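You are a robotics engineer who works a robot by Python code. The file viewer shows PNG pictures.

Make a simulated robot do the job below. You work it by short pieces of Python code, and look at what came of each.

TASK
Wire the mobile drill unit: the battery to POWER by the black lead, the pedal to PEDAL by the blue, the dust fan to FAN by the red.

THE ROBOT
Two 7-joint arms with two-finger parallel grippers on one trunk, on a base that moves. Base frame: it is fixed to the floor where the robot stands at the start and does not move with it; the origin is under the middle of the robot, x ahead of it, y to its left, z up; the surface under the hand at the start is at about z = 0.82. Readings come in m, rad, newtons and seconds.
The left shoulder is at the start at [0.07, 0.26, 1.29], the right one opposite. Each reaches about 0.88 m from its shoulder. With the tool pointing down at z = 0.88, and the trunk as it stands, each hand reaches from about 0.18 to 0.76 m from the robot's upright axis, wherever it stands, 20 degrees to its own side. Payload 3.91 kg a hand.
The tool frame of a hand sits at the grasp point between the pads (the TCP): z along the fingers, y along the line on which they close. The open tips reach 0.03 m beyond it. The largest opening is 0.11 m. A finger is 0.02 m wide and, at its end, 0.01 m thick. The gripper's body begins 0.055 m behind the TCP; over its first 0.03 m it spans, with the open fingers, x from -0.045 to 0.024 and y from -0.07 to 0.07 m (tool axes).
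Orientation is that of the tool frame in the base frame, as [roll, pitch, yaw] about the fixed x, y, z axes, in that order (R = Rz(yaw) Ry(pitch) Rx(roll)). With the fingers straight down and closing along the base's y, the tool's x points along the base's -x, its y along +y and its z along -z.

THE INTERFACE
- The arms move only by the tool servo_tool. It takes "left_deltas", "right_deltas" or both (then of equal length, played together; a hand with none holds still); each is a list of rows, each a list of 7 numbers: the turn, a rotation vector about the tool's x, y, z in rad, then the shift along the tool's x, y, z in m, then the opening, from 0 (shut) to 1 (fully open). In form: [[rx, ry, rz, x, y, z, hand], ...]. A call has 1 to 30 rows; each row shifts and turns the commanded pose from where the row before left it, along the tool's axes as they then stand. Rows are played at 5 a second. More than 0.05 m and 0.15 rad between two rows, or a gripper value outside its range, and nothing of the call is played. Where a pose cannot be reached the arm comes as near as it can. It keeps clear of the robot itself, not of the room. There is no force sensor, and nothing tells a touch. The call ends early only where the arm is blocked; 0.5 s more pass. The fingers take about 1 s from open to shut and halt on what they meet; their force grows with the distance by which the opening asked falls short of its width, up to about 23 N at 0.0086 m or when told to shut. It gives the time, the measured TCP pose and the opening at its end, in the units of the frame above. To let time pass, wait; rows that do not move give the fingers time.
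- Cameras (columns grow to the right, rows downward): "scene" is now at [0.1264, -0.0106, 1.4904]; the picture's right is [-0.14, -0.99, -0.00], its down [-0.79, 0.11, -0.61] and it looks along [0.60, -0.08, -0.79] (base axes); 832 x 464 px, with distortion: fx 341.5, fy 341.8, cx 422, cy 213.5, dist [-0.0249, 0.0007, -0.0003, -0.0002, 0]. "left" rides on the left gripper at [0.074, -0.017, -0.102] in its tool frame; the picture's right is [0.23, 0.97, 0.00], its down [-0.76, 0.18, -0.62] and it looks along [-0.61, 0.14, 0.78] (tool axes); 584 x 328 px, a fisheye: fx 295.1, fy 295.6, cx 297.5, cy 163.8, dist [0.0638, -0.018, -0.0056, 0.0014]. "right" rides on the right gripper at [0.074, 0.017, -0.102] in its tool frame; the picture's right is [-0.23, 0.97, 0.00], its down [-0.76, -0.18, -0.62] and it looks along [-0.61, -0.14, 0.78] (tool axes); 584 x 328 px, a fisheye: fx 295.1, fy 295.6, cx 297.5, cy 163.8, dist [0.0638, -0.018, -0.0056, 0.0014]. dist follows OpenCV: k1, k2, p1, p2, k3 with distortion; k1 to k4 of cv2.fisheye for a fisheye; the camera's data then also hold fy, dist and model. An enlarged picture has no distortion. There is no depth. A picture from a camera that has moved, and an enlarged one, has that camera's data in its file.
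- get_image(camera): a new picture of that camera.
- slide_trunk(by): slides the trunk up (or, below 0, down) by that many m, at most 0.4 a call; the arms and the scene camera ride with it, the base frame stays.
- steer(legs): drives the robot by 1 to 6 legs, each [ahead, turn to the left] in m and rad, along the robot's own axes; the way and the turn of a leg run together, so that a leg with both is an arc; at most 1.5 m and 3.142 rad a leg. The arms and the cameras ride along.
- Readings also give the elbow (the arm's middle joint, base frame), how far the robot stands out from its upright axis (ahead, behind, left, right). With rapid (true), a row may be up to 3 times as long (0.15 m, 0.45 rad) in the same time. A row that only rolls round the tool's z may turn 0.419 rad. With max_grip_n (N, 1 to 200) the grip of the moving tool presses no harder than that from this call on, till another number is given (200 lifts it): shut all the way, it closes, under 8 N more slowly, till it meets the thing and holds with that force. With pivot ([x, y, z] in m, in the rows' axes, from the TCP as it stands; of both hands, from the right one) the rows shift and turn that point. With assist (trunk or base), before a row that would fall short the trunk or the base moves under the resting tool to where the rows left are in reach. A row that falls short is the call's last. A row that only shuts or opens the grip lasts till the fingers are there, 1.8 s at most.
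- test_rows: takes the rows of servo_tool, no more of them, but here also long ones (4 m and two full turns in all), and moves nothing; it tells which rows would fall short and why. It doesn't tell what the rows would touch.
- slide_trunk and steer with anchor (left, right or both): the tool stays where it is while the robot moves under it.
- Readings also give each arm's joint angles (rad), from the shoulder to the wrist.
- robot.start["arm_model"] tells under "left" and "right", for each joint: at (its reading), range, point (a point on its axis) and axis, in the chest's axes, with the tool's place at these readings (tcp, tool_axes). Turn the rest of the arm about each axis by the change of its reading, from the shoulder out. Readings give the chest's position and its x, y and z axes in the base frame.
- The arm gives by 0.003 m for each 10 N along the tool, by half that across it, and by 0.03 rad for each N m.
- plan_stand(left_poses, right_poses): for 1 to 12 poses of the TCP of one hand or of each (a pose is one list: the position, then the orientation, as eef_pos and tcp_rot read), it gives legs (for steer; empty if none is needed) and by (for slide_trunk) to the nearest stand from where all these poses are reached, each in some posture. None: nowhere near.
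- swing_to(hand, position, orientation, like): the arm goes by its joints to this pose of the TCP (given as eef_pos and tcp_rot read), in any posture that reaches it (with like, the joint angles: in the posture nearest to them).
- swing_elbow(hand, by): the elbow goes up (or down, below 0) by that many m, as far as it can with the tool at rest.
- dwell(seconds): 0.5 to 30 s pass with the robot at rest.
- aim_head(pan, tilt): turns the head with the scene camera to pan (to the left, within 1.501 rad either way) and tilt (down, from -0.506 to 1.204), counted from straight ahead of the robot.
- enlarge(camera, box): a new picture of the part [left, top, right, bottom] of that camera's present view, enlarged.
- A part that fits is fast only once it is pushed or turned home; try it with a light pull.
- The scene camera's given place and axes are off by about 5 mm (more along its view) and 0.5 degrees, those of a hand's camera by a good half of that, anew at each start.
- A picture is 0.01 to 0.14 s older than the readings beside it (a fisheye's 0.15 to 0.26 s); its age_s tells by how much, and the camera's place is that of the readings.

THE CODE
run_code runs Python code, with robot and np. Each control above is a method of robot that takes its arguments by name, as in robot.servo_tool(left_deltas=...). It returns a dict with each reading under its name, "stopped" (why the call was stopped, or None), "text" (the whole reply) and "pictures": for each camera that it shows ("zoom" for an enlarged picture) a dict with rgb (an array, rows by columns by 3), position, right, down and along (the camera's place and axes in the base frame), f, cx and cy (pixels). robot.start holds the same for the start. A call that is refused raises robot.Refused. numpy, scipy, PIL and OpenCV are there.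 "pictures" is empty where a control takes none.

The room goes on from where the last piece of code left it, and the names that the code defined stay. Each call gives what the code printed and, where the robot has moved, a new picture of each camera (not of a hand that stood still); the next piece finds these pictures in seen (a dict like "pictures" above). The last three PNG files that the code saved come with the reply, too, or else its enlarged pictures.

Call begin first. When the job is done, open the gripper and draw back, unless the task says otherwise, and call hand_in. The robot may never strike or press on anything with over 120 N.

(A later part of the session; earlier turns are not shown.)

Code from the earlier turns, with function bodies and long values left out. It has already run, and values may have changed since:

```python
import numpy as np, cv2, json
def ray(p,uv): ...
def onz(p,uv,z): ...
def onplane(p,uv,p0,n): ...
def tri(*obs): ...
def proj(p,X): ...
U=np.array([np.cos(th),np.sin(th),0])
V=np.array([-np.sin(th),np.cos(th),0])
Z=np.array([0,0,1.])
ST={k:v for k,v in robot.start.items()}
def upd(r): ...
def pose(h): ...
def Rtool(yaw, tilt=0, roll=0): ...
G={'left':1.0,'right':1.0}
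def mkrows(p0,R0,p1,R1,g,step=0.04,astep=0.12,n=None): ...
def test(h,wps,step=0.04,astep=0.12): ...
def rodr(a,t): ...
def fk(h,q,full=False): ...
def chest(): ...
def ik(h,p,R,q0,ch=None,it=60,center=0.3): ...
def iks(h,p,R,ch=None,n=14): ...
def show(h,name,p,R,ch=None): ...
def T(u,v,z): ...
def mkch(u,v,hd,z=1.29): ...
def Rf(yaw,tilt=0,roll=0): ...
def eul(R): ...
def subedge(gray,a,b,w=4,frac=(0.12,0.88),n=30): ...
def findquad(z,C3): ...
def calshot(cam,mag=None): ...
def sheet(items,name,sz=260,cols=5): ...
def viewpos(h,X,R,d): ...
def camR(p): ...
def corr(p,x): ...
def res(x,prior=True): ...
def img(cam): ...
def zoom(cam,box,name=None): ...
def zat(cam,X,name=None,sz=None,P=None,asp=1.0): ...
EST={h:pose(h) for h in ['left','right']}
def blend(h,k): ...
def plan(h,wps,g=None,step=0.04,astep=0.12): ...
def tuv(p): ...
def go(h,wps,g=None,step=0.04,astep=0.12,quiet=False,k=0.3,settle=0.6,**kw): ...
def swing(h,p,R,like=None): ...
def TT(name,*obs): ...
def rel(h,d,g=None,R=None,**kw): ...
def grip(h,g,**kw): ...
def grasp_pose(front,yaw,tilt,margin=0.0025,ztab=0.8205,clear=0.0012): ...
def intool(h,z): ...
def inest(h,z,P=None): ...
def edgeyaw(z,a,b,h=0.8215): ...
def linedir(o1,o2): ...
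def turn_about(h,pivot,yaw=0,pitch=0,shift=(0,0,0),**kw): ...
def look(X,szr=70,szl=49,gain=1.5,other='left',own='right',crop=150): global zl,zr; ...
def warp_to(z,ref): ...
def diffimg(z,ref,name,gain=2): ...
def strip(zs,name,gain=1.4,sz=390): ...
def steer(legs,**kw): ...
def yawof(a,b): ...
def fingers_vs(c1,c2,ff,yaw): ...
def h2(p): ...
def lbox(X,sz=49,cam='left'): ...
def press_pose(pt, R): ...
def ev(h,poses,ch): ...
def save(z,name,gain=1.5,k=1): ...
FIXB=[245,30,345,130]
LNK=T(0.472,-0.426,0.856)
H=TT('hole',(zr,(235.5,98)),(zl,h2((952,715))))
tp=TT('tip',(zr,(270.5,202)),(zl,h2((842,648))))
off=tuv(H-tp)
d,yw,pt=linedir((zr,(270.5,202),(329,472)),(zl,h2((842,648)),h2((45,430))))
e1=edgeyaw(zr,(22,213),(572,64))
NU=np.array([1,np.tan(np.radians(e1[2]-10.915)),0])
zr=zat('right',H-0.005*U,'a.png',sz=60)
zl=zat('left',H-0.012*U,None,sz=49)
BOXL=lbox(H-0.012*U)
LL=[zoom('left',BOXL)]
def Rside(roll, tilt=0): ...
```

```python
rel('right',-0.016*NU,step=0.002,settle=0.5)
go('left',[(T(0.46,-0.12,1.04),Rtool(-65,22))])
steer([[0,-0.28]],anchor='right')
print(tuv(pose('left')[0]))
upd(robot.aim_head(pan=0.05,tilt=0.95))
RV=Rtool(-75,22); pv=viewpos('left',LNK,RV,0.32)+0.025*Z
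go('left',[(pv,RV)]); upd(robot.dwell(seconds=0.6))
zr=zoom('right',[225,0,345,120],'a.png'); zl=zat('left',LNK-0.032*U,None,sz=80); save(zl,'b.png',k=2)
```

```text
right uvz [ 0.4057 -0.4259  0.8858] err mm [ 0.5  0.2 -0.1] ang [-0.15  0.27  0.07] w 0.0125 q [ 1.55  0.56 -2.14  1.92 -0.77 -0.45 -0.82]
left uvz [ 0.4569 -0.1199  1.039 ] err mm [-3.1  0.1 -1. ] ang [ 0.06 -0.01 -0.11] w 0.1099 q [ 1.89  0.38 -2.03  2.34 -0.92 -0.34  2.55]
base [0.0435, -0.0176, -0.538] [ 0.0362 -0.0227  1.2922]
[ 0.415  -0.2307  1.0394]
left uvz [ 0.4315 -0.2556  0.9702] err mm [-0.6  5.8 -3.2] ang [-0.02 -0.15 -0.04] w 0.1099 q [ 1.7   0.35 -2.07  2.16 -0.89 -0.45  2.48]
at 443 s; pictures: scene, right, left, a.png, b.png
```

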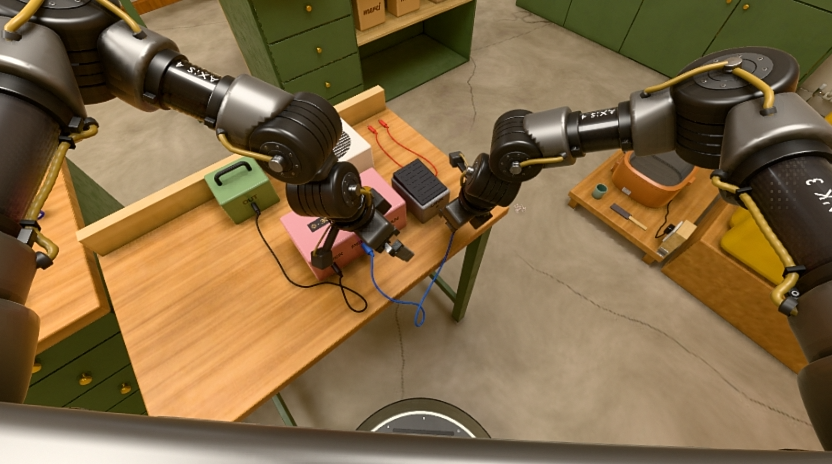

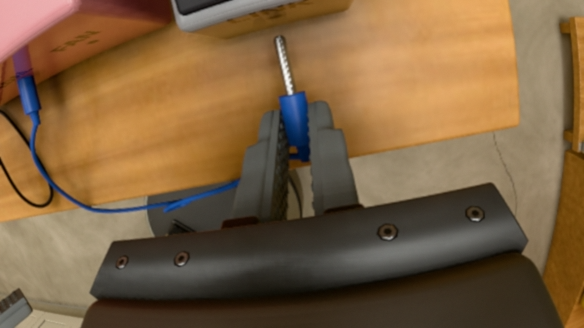

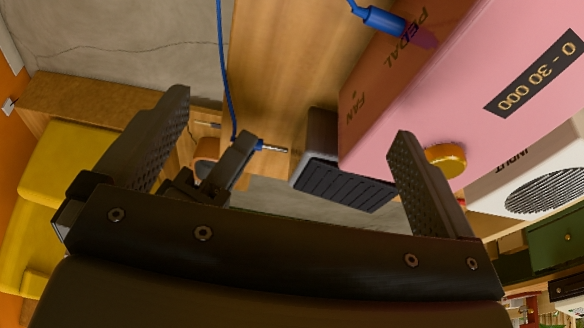

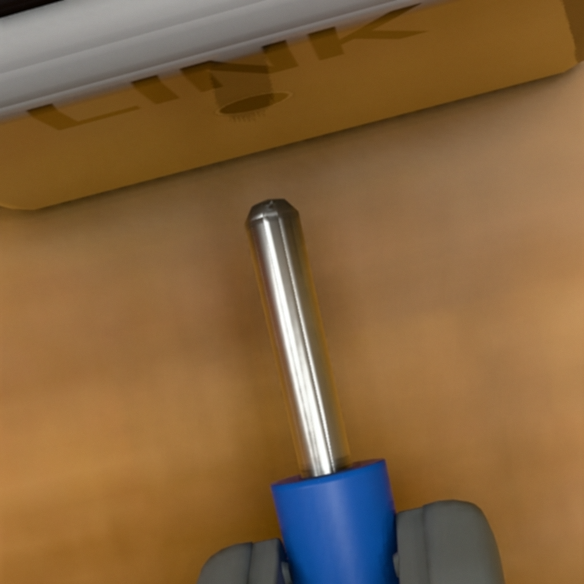

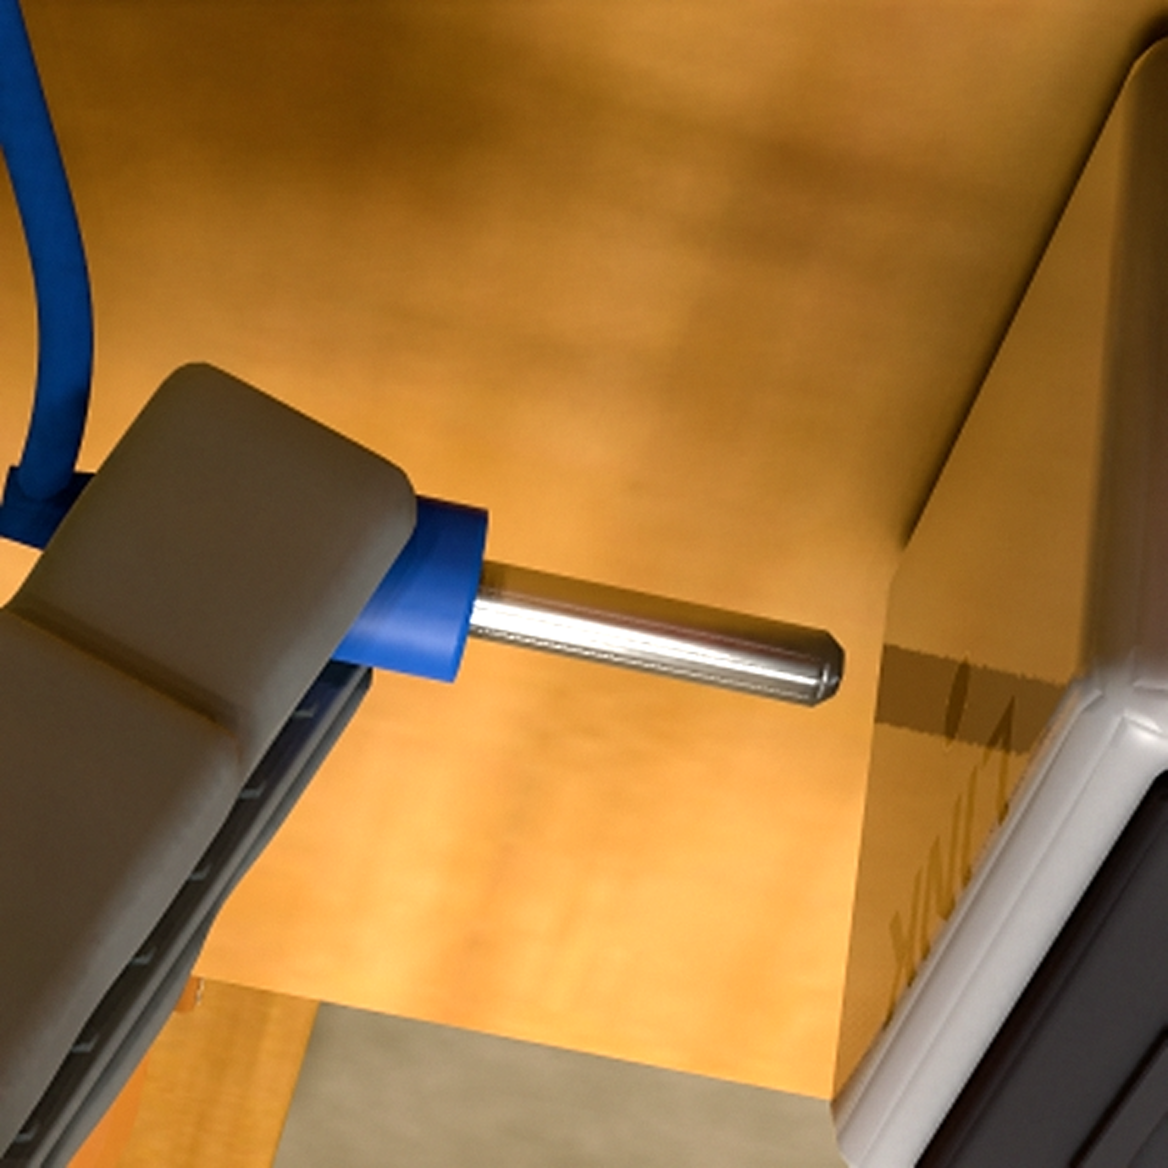

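```python
H=TT('hole',(zr,(253.5,104)),(zl,h2((957,700)))); tp=TT('tip',(zr,(270.5,202)),(zl,h2((840,672))))
off=tuv(H-tp); print('offset',off*1000)
d,yw,pt=linedir((zr,(270.5,202),(329,472)),(zl,h2((840,672)),h2((470,595)))); print(yw,pt)
e1=edgeyaw(zr,(36,209),(576,71)); print(e1)
NU=np.array([1,np.tan(np.radians(e1[2]-10.915)),0])
turn_about('right',tp,yaw=e1[2]-yw,pitch=-pt,shift=off-0.003*NU,settle=0.8)
zr=zat('right',H-0.005*U,'a.png',sz=60); zl=zat('left',H-0.012*U,None,sz=49); save(zl,'b.png',k=2)
```

```text
hole uvz [ 0.47   -0.4263  0.8583] [0.0004, 0.0004]
tip uvz [ 0.4603 -0.4259  0.8583] [0.0005, 0.0005]
offset [ 9.726  -0.3269 -0.0071]
11.662708855311655 -0.14193320780558927
(array([ 0.4699, -0.3894,  0.8215]), array([ 0.471 , -0.4646,  0.8215]), np.float64(11.747763382886617))
right uvz [ 0.4124 -0.4238  0.8879] err mm [-0.9  1.1  2.4] ang [-0.03  0.14 -0.09] w 0.0125 q [ 1.52  0.2  -2.07  1.6  -0.78 -0.27 -0.97]
at 444 s; pictures: scene, right, a.png, b.png
```

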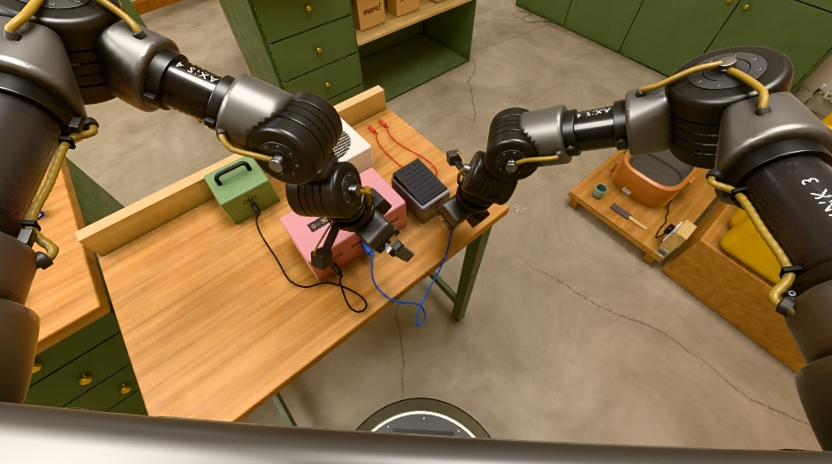

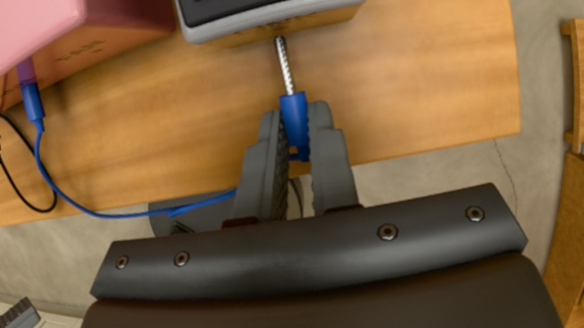

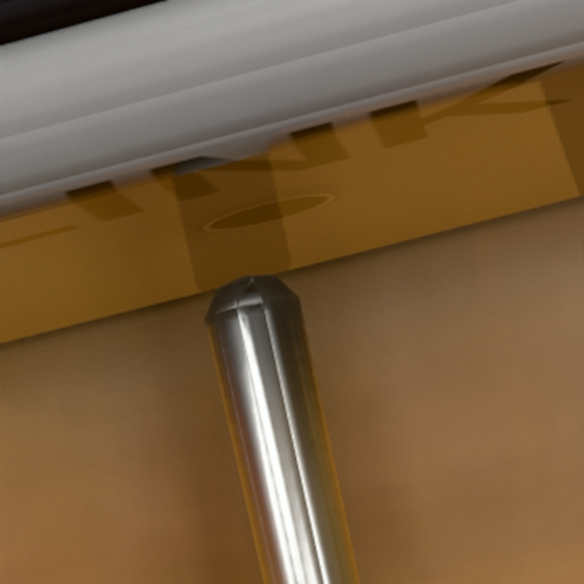

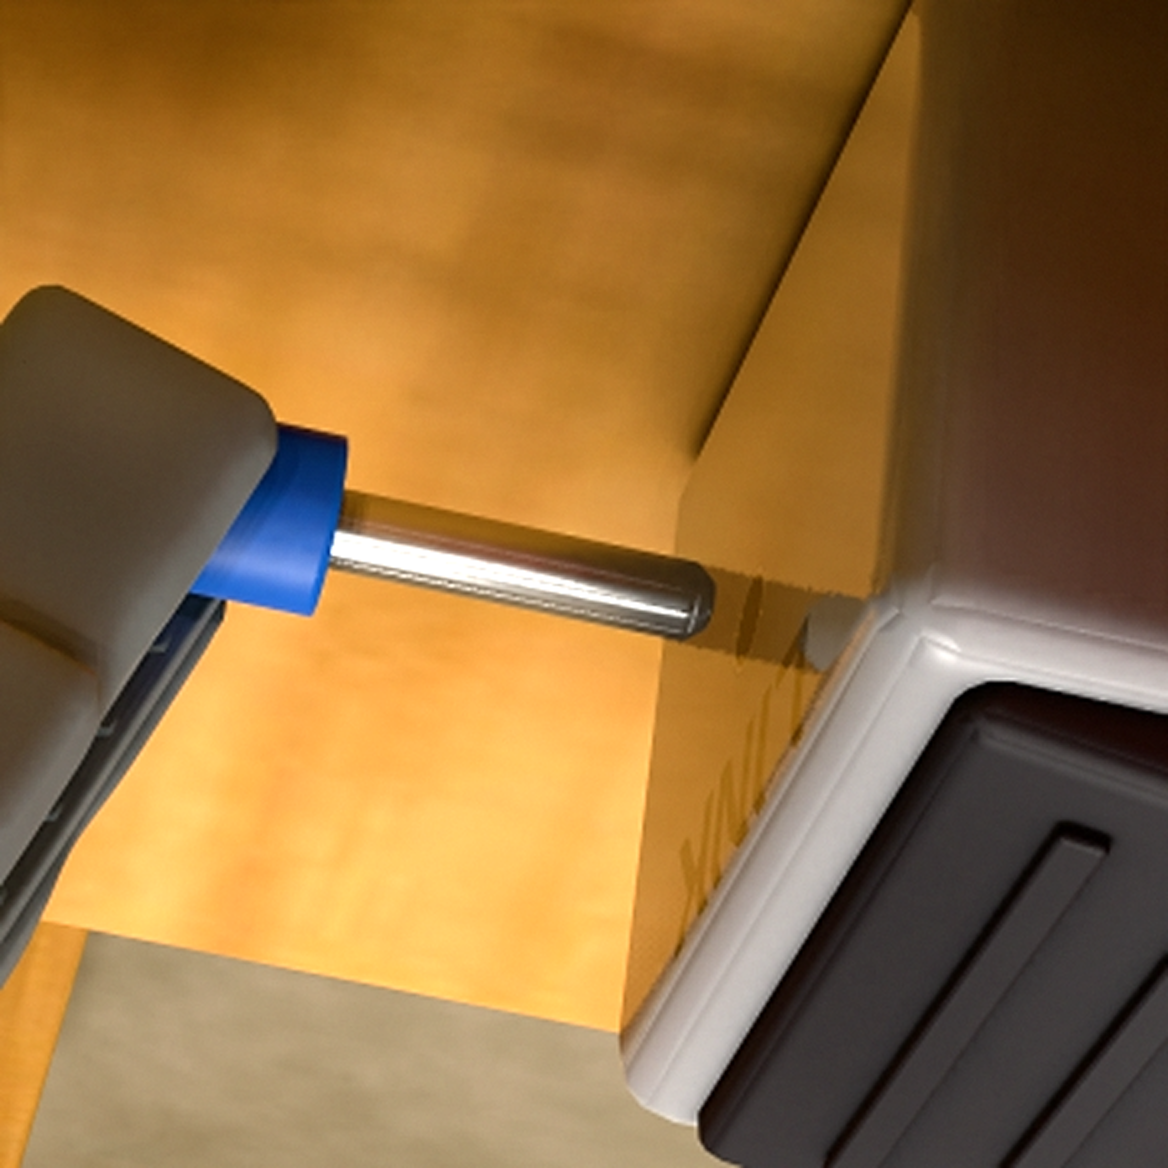

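```python
H=TT('hole',(zr,(270,212)),(zl,h2((750,615)))); tp=TT('tip',(zr,(248,280)),(zl,h2((710,603))))
off=tuv(H-tp); print('offset',off*1000)
rel('right',off-0.003*NU,step=0.001,settle=1.0)
zr=zat('right',H-0.005*U,'a.png',sz=60); zl=zat('left',H-0.012*U,None,sz=49); save(zl,'b.png',k=2)
```

```text
hole uvz [ 0.4704 -0.4258  0.8583] [0.0001, 0.0001]
tip uvz [ 0.4667 -0.4237  0.8594] [0.0, 0.0]
offset [ 3.6519 -2.0909 -1.0689]
right uvz [ 0.4151 -0.4277  0.8857] err mm [ 1.1 -0.8  1.3] ang [-0.13  0.12 -0.18] w 0.0125 q [ 1.51  0.2  -2.08  1.58 -0.78 -0.26 -0.98]
at 446 s; pictures: scene, right, a.png, b.png
```

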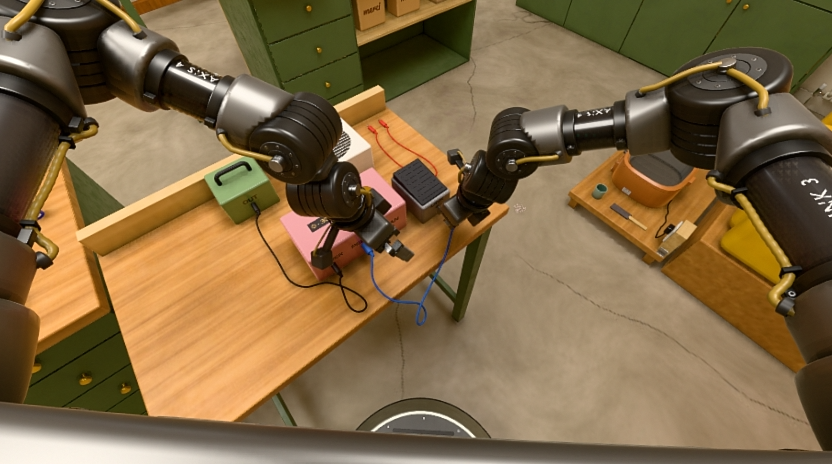

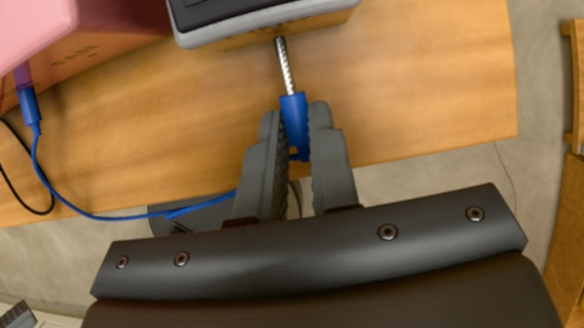

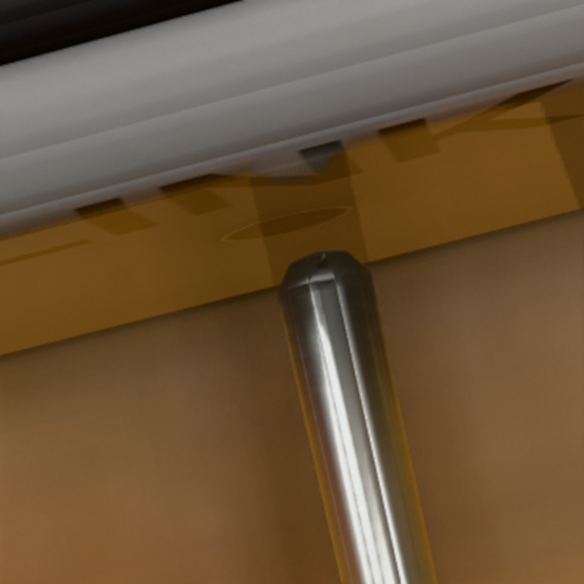

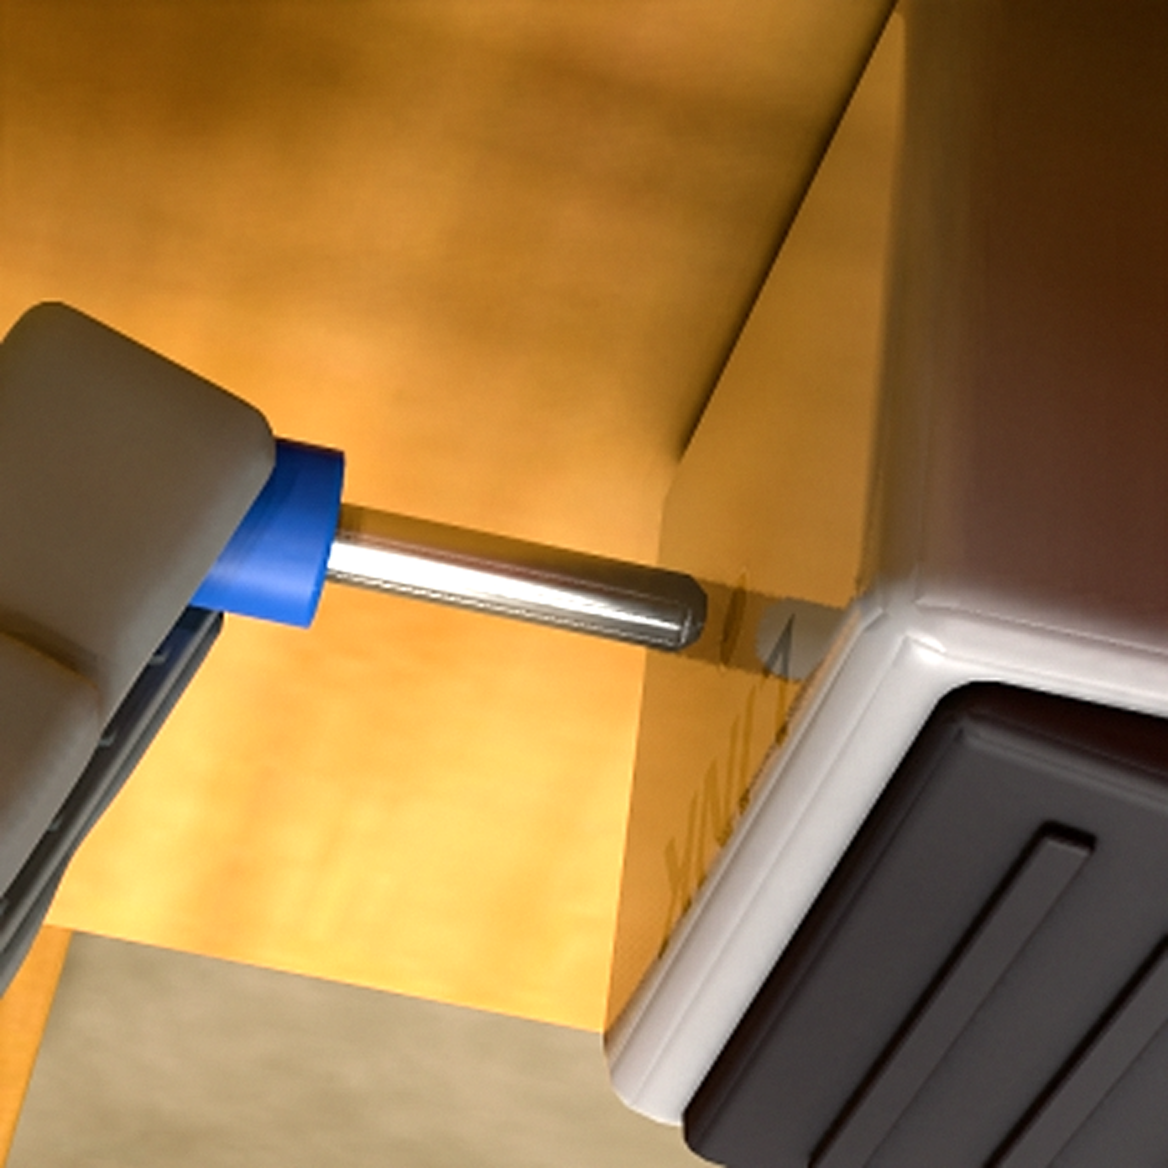

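```python
FIXT=[250,10,310,70]
def still(h,n=3):
    upd(robot.servo_tool(**{h+'_deltas':[[0,0,0,0,0,0,G[h]]]*n})); upd(robot.dwell(seconds=0.5))
L=[zoom('right',FIXT)]
still('right'); L.append(zoom('right',FIXT))
rel('right',(-0.001,0.0015,0.0003),step=0.0005,settle=0.8); L.append(zoom('right',FIXT))
still('right'); L.append(zoom('right',FIXT))
strip(L,'a.png',gain=1.6); zr=L[-1]
zl=zat('left',H-0.012*U,None,sz=49); save(zl,'b.png',k=2)
```

```text
right uvz [ 0.4133 -0.4265  0.8858] err mm [ 0.3 -1.   1.1] ang [-0.13  0.12 -0.18] w 0.0125 q [ 1.52  0.2  -2.07  1.59 -0.78 -0.27 -0.97]
at 450 s; pictures: scene, a.png, b.png
```

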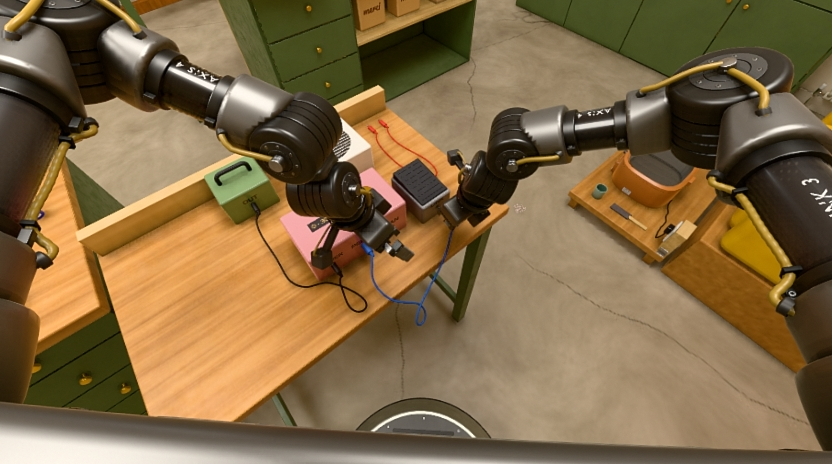

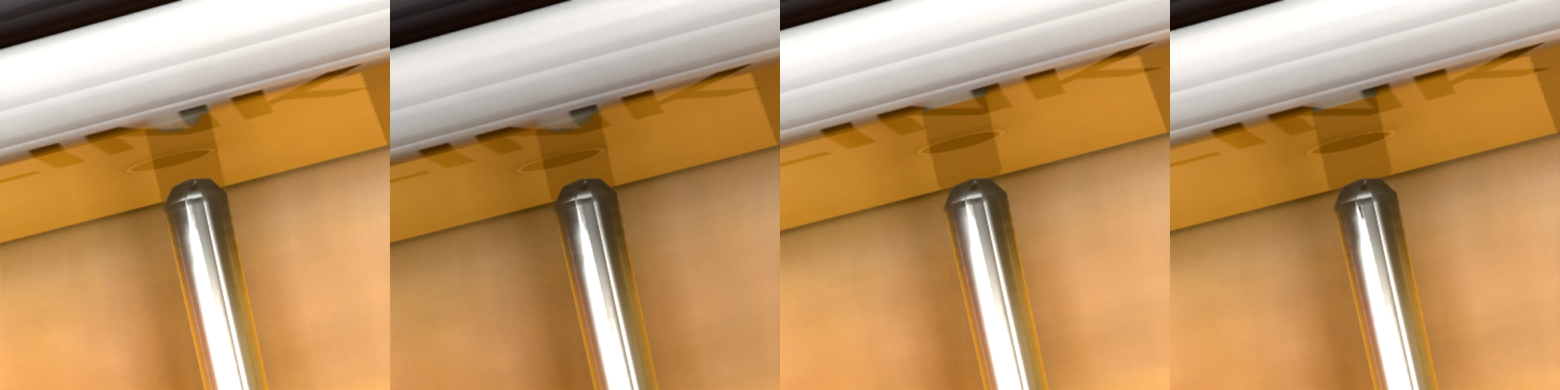

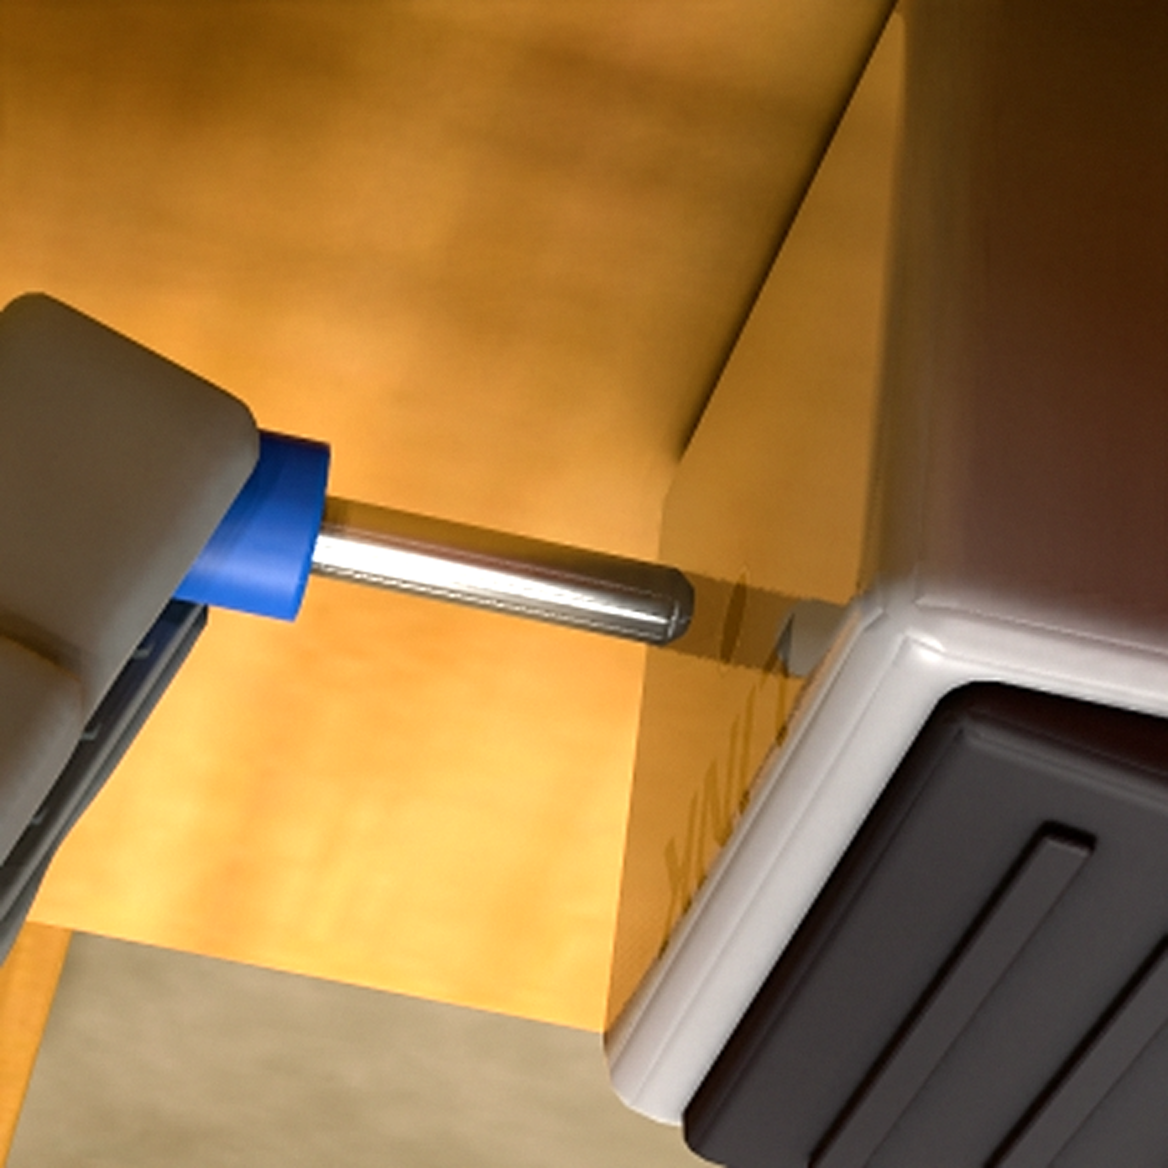

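```python
BOXL=lbox(H-0.012*U); LL=[zoom('left',BOXL)]
rel('right',0.0015*NU+np.array([0,0.0004,0]),step=0.001,settle=0.5)
rel('right',0.008*NU,step=0.001,settle=0.8)
LL.append(zoom('left',BOXL)); strip(LL,'a.png',sz=584)
RK=Rside(15,-4); tipK=T(0.606,-0.426,0.862); pK=tipK-0.03*RK[:,2]; print(RK[:,2]@U)
wp=[(T(0.53,-0.25,1.02),Rtool(-100,20)),(T(0.60,-0.33,1.03),Rtool(-150,5,-10)),(pK+T(0.012,0.0,0.07),RK)]
test('left',wp)
```

```text
right uvz [ 0.4155 -0.4259  0.8855] err mm [ 1.  -0.8  0.8] ang [-0.13  0.12 -0.18] w 0.0125 q [ 1.51  0.2  -2.07  1.59 -0.78 -0.26 -0.98]
right uvz [ 0.4228 -0.4247  0.8851] err mm [0.3 0.2 0.4] ang [ 0.06 -0.02 -0.12] w 0.0125 q [ 1.51  0.18 -2.07  1.56 -0.78 -0.25 -0.98]
-0.06757003915217305
17 every row is in reach
at 454 s; pictures: scene, right, a.png
```

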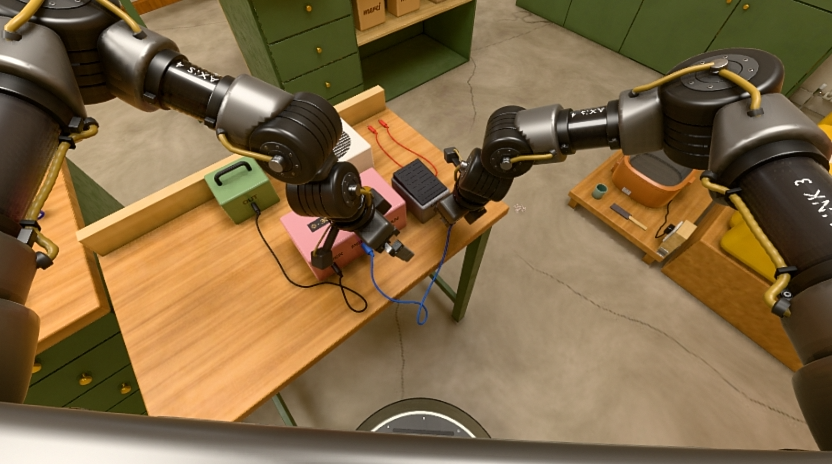

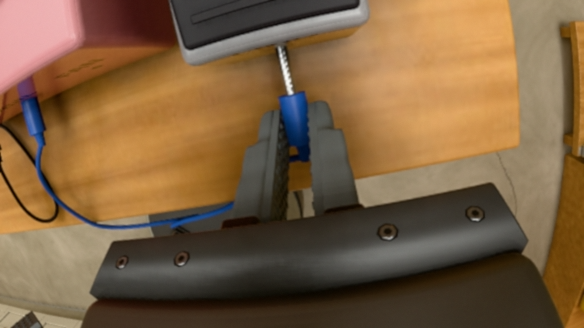

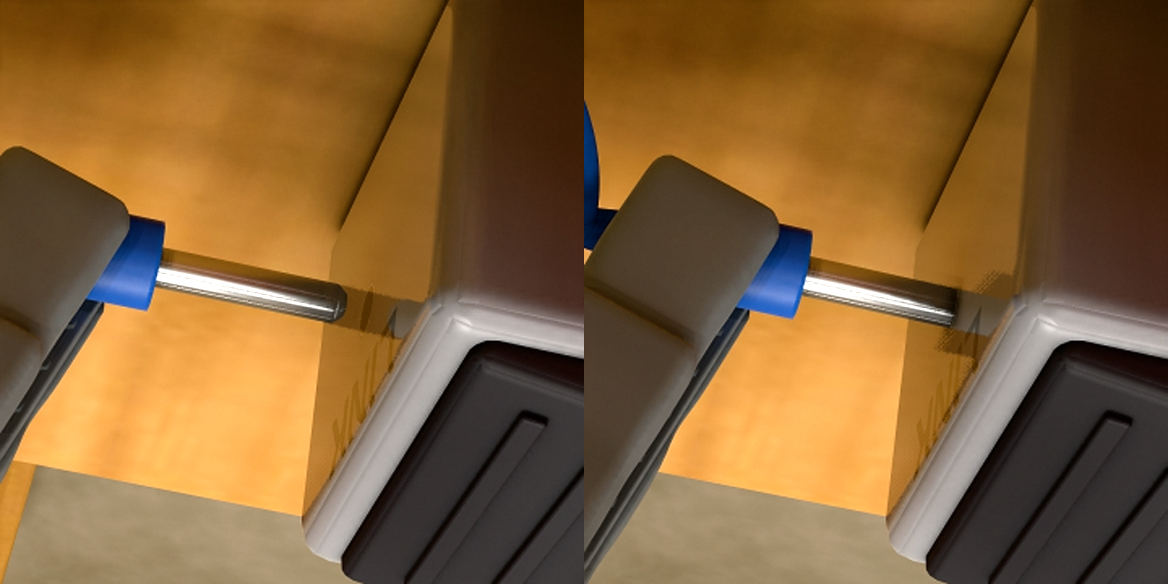

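```python
wp=[(T(0.47,-0.24,1.02),Rtool(-80,20)),(T(0.54,-0.27,1.03),Rtool(-110,15,5)),(T(0.60,-0.34,1.03),Rtool(-150,5,12)),(pK+T(0.012,0.0,0.07),RK)]
go('left',wp,g=0.0,step=0.03)
zl=zat('left',T(0.59,-0.426,0.87),None,sz=170); save(zl,'b.png',gain=1.3)
zs=zat('scene',T(0.60,-0.41,0.90),'c.png',sz=110,asp=1.4)
```

```text
left uvz [ 0.62   -0.419   0.9607] err mm [-0.  -0.7 -0.2] ang [ 0.12 -0.06  0.12] w 0.0 q [ 1.64  0.04 -2.26  0.87 -0.74  0.5   0.24]
at 459 s; pictures: scene, left, b.png, c.png
```

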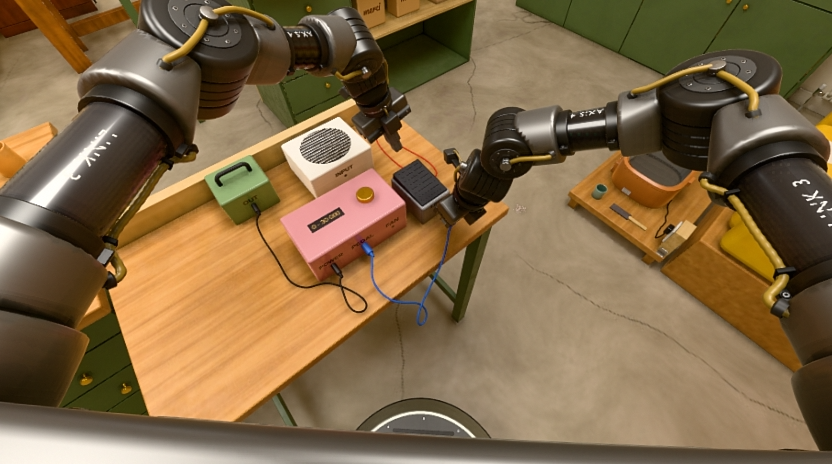

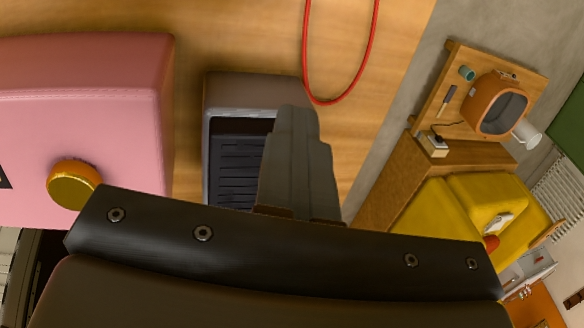

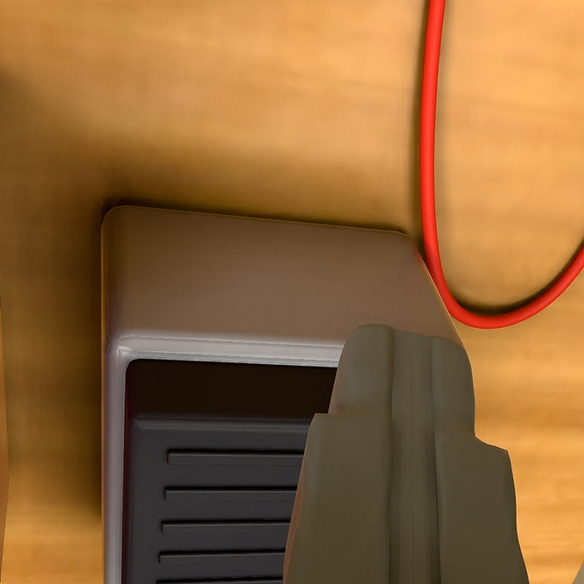

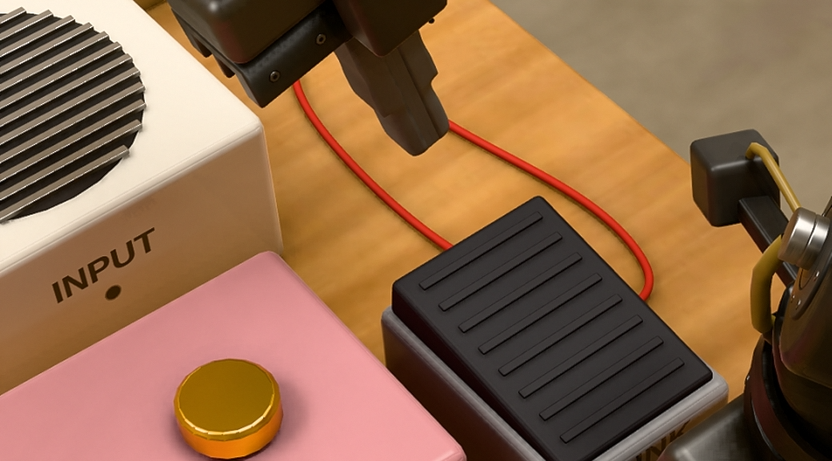

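```python
ze=inest('left',zl); e=edgeyaw(ze,(120,206),(403,232)); print(e, edgeyaw(zl,(120,206),(403,232)))
ub=(e[0][0]+e[1][0])/2; vc=(e[0][1]+e[1][1])/2
print('top edge',tuv(onplane(ze,(230,336),T(ub,0,0),U)),'tread',tuv(onz(ze,(230,422),0.899)))
tipK=T(ub+0.010+0.0015,vc+0.0,0.863); pK=tipK-0.03*RK[:,2]; print(tuv(pK))
go('left',[(pK+T(0.008,0,0.03),RK),(pK+T(0.008,0,0),RK)],step=0.01,k=0.1)
go('left',[(pK,RK)],step=0.002,k=0)
zl=zat('left',T(0.59,-0.426,0.87),None,sz=170); save(zl,'b.png',gain=1.3)
zs=zat('scene',T(0.59,-0.41,0.89),'c.png',sz=80,asp=1.4)
```

```text
(array([ 0.5893, -0.3876,  0.8215]), array([ 0.5901, -0.4627,  0.8215]), np.float64(11.52377942727638)) (array([ 0.5881, -0.3869,  0.8215]), array([ 0.5892, -0.4625,  0.8215]), np.float64(11.728803016051813))
top edge [ 0.5897 -0.4084  0.8778] tread [ 0.5828 -0.4066  0.899 ]
[ 0.6032 -0.4174  0.8919]
left uvz [ 0.6111 -0.4173  0.8933] err mm [-0.1  0.1  1.4] ang [ 0.12 -0.06  0.12] w 0.0 q [ 1.49  0.   -2.24  0.75 -0.72  0.45  0.18]
left uvz [ 0.6028 -0.4192  0.8904] err mm [-0.4 -1.8 -1.5] ang [ 0.14 -0.17  0.12] w 0.0 q [ 1.5   0.   -2.23  0.78 -0.73  0.42  0.19]
at 464 s; pictures: scene, left, b.png, c.png
```

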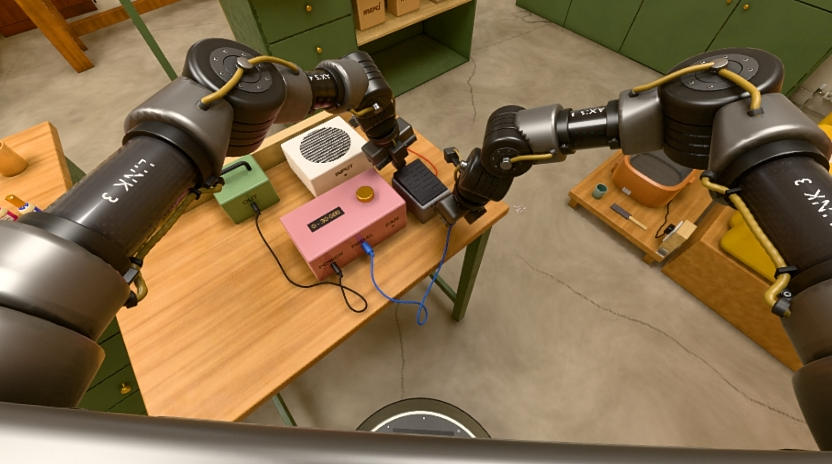

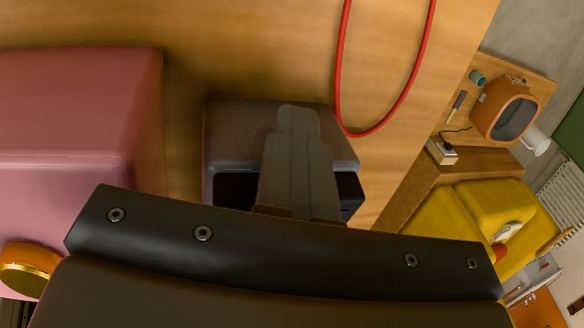

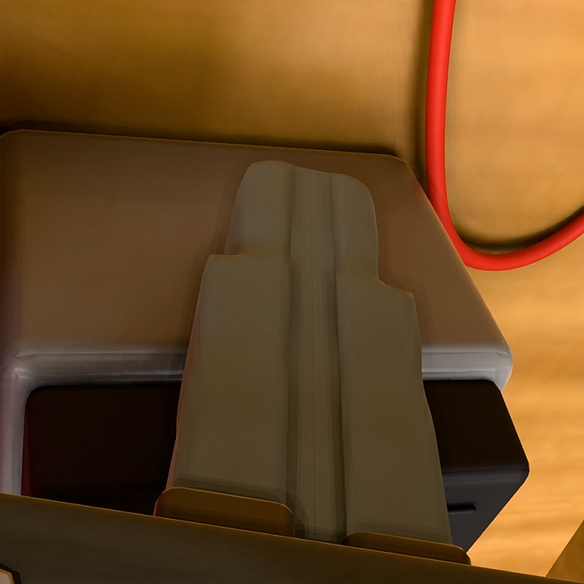

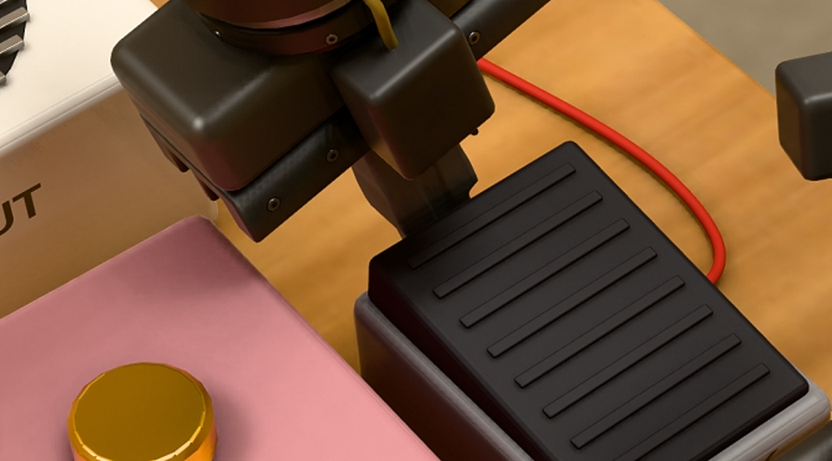

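```python
L=[zoom('right',FIXB)]; BOXP=[200,60,380,230]; P0=zoom('left',BOXP)
for s in [0.006,0.006,0.005,0.004,0.004]:
    rel('right',s*NU,step=0.001,settle=0.6); print('   left',tuv(pose('left')[0]))
    L.append(zoom('right',FIXB))
strip(L,'a.png',sz=290); diffimg(zoom('left',BOXP),P0,'b.png',gain=2)
```

```text
right uvz [ 0.4272 -0.4255  0.8849] err mm [-1.3 -0.6  0.2] ang [ 0.03  0.15 -0.12] w 0.0125 q [ 1.51  0.17 -2.07  1.53 -0.78 -0.24 -0.99]
   left [ 0.6025 -0.419   0.8925]
right uvz [ 0.4331 -0.425   0.8858] err mm [-1.4 -0.2  1.1] ang [0.04 0.33 0.01] w 0.0125 q [ 1.51  0.15 -2.06  1.5  -0.79 -0.22 -0.99]
   left [ 0.6025 -0.419   0.8925]
right uvz [ 0.4378 -0.4241  0.8845] err mm [-1.7  0.6 -0.2] ang [-0.12  0.59 -0.14] w 0.0125 q [ 1.51  0.14 -2.06  1.49 -0.79 -0.21 -0.99]
   left [ 0.6043 -0.4191  0.8933]
right uvz [ 0.4407 -0.4255  0.8857] err mm [-2.8 -0.9  1. ] ang [-0.17  0.81  0.09] w 0.0125 q [ 1.51  0.13 -2.06  1.47 -0.8  -0.2  -1.  ]
   left [ 0.6068 -0.4176  0.8923]
right uvz [ 0.445  -0.4242  0.885 ] err mm [-2.5  0.3  0.3] ang [-0.17  0.81 -0.03] w 0.0125 q [ 1.5   0.12 -2.06  1.45 -0.8  -0.19 -1.  ]
   left [ 0.607  -0.4174  0.8923]
at 473 s; pictures: scene, right, left, a.png, b.png
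```

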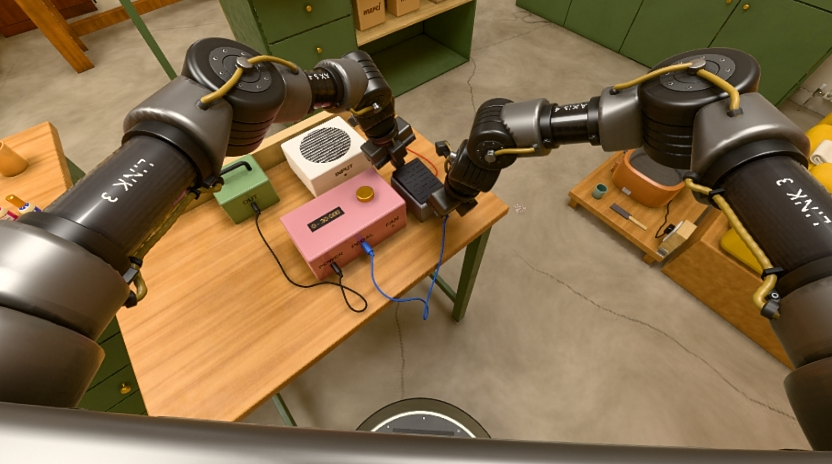

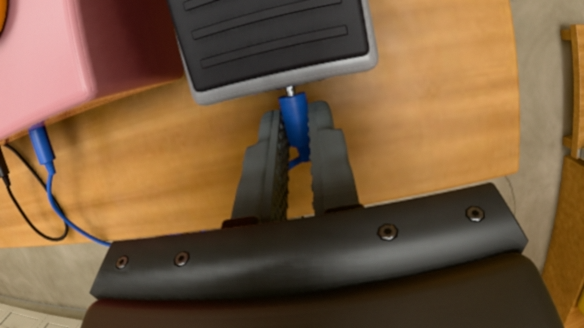

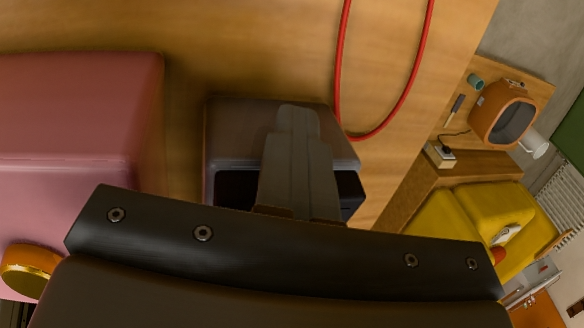

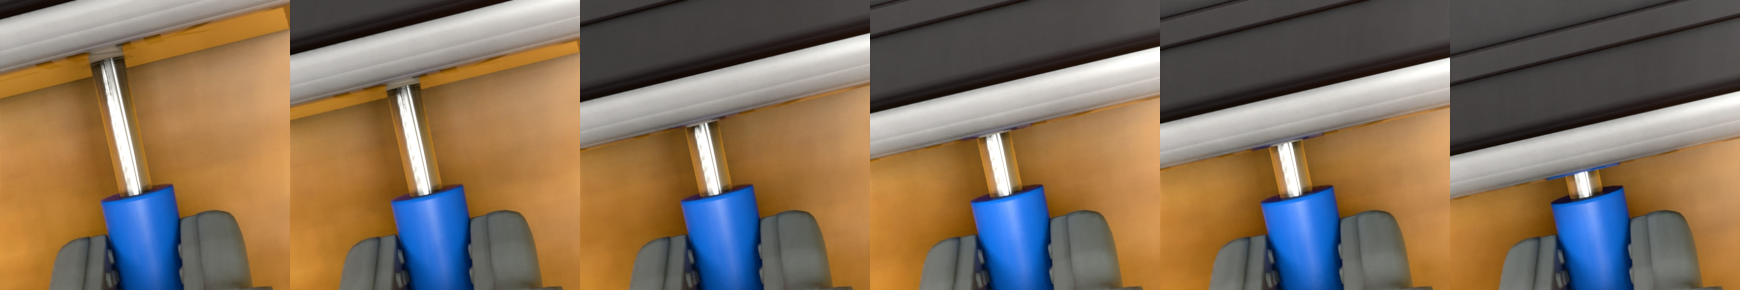

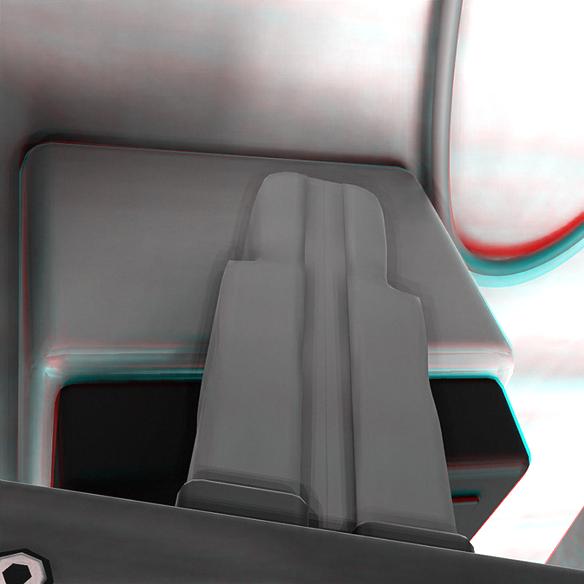

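```python
L=[L[-1]]
for s in [0.003,0.003,0.002,0.002]:
    rel('right',s*NU,step=0.001,settle=0.6); print('   left',tuv(pose('left')[0]))
    L.append(zoom('right',FIXB))
strip(L,'a.png',sz=330)
```

```text
right uvz [ 0.4483 -0.4245  0.8848] err mm [-2.2  0.1  0.1] ang [-0.06  0.83  0.12] w 0.0125 q [ 1.5   0.12 -2.06  1.43 -0.8  -0.18 -1.01]
   left [ 0.607  -0.4175  0.8924]
right uvz [ 0.4503 -0.4241  0.8853] err mm [-3.2  0.3  0.6] ang [-0.2   0.69 -0.1 ] w 0.0125 q [ 1.5   0.11 -2.06  1.42 -0.8  -0.18 -1.01]
   left [ 0.607  -0.4174  0.8925]
right uvz [ 0.4515 -0.424   0.8857] err mm [-4.   0.5  1. ] ang [-0.23  0.86 -0.22] w 0.0125 q [ 1.5   0.11 -2.06  1.41 -0.8  -0.17 -1.01]
   left [ 0.6074 -0.4177  0.8923]
right uvz [ 0.4536 -0.4246  0.8841] err mm [-3.9 -0.1 -0.6] ang [-0.29  1.14 -0.16] w 0.0125 q [ 1.5   0.1  -2.06  1.4  -0.8  -0.17 -1.02]
   left [ 0.6082 -0.418   0.8939]
at 480 s; pictures: scene, right, a.png
```

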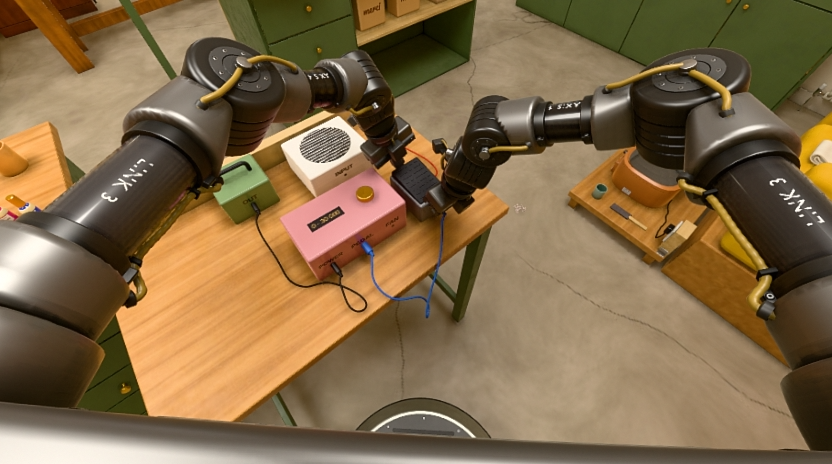

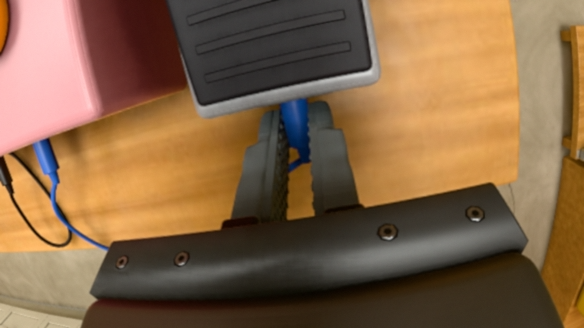

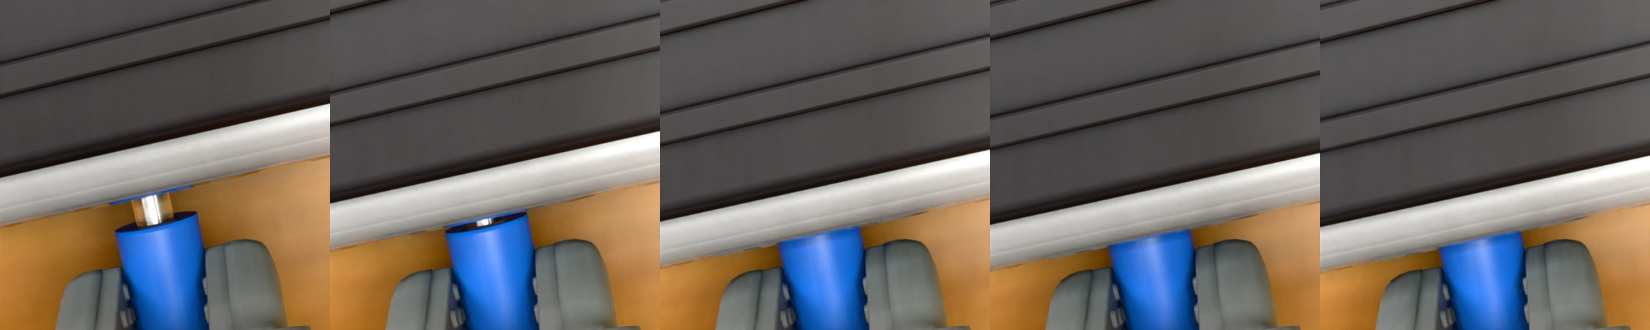

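```python
rel('right',-0.004*NU,step=0.001,settle=0.5)
rel('left',(0.014,0,0),step=0.002,settle=0.5)
rel('left',(0,0.0,0.07),step=0.012,k=0.4)
X=T(0.475,-0.425,0.858)
RV=Rtool(-82,22); pv=viewpos('left',X,RV,0.31)+0.03*Z; print(tuv(pv))
go('left',[(T(0.60,-0.34,1.03),Rtool(-150,5,12)),(T(0.54,-0.27,1.03),Rtool(-110,15,5)),(pv+0.03*Z,RV),(pv,RV)],step=0.03)
go('left',[(pv,RV)],g=1.0,settle=1.0,k=0)
BOXL=lbox(X); LL=[zoom('left',BOXL)]
rel('right',-0.004*NU,step=0.001,settle=0.8); LL.append(zoom('left',BOXL))
strip(LL,'a.png',sz=584,gain=1.6)
```

```text
right uvz [ 0.4508 -0.4251  0.8855] err mm [-2.8 -0.7  0.8] ang [0.01 0.73 0.03] w 0.0125 q [ 1.5   0.12 -2.06  1.42 -0.79 -0.18 -1.02]
left uvz [ 0.6169 -0.4179  0.8928] err mm [-0.3 -0.5  0.9] ang [ 0.   -0.08  0.18] w 0.0 q [ 1.48 -0.01 -2.26  0.7  -0.72  0.48  0.16]
left uvz [ 0.6179 -0.4188  0.9621] err mm [ 0.7 -1.4  0.2] ang [ 0.12 -0.06  0.17] w 0.0 q [ 1.62  0.05 -2.19  0.87 -0.82  0.46  0.19]
[ 0.4564 -0.2654  0.9754]
left uvz [ 0.4568 -0.268   0.9765] err mm [ 0.4 -2.7  1.1] ang [ 0.11 -0.01 -0.07] w 0.0 q [ 1.53  0.47 -1.8   2.05 -1.05 -0.38  2.17]
left uvz [ 0.457  -0.2666  0.9746] err mm [ 0.6 -1.2 -0.8] ang [ 0.11 -0.01 -0.07] w 0.1096 q [ 1.52  0.47 -1.8   2.06 -1.05 -0.38  2.17]
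right uvz [ 0.452  -0.4239  0.8856] err mm [2.5 0.7 0.9] ang [ 0.03 -0.14 -0.03] w 0.0125 q [ 1.48  0.12 -2.06  1.42 -0.77 -0.2  -1.02]
at 494 s; pictures: scene, left, a.png
```

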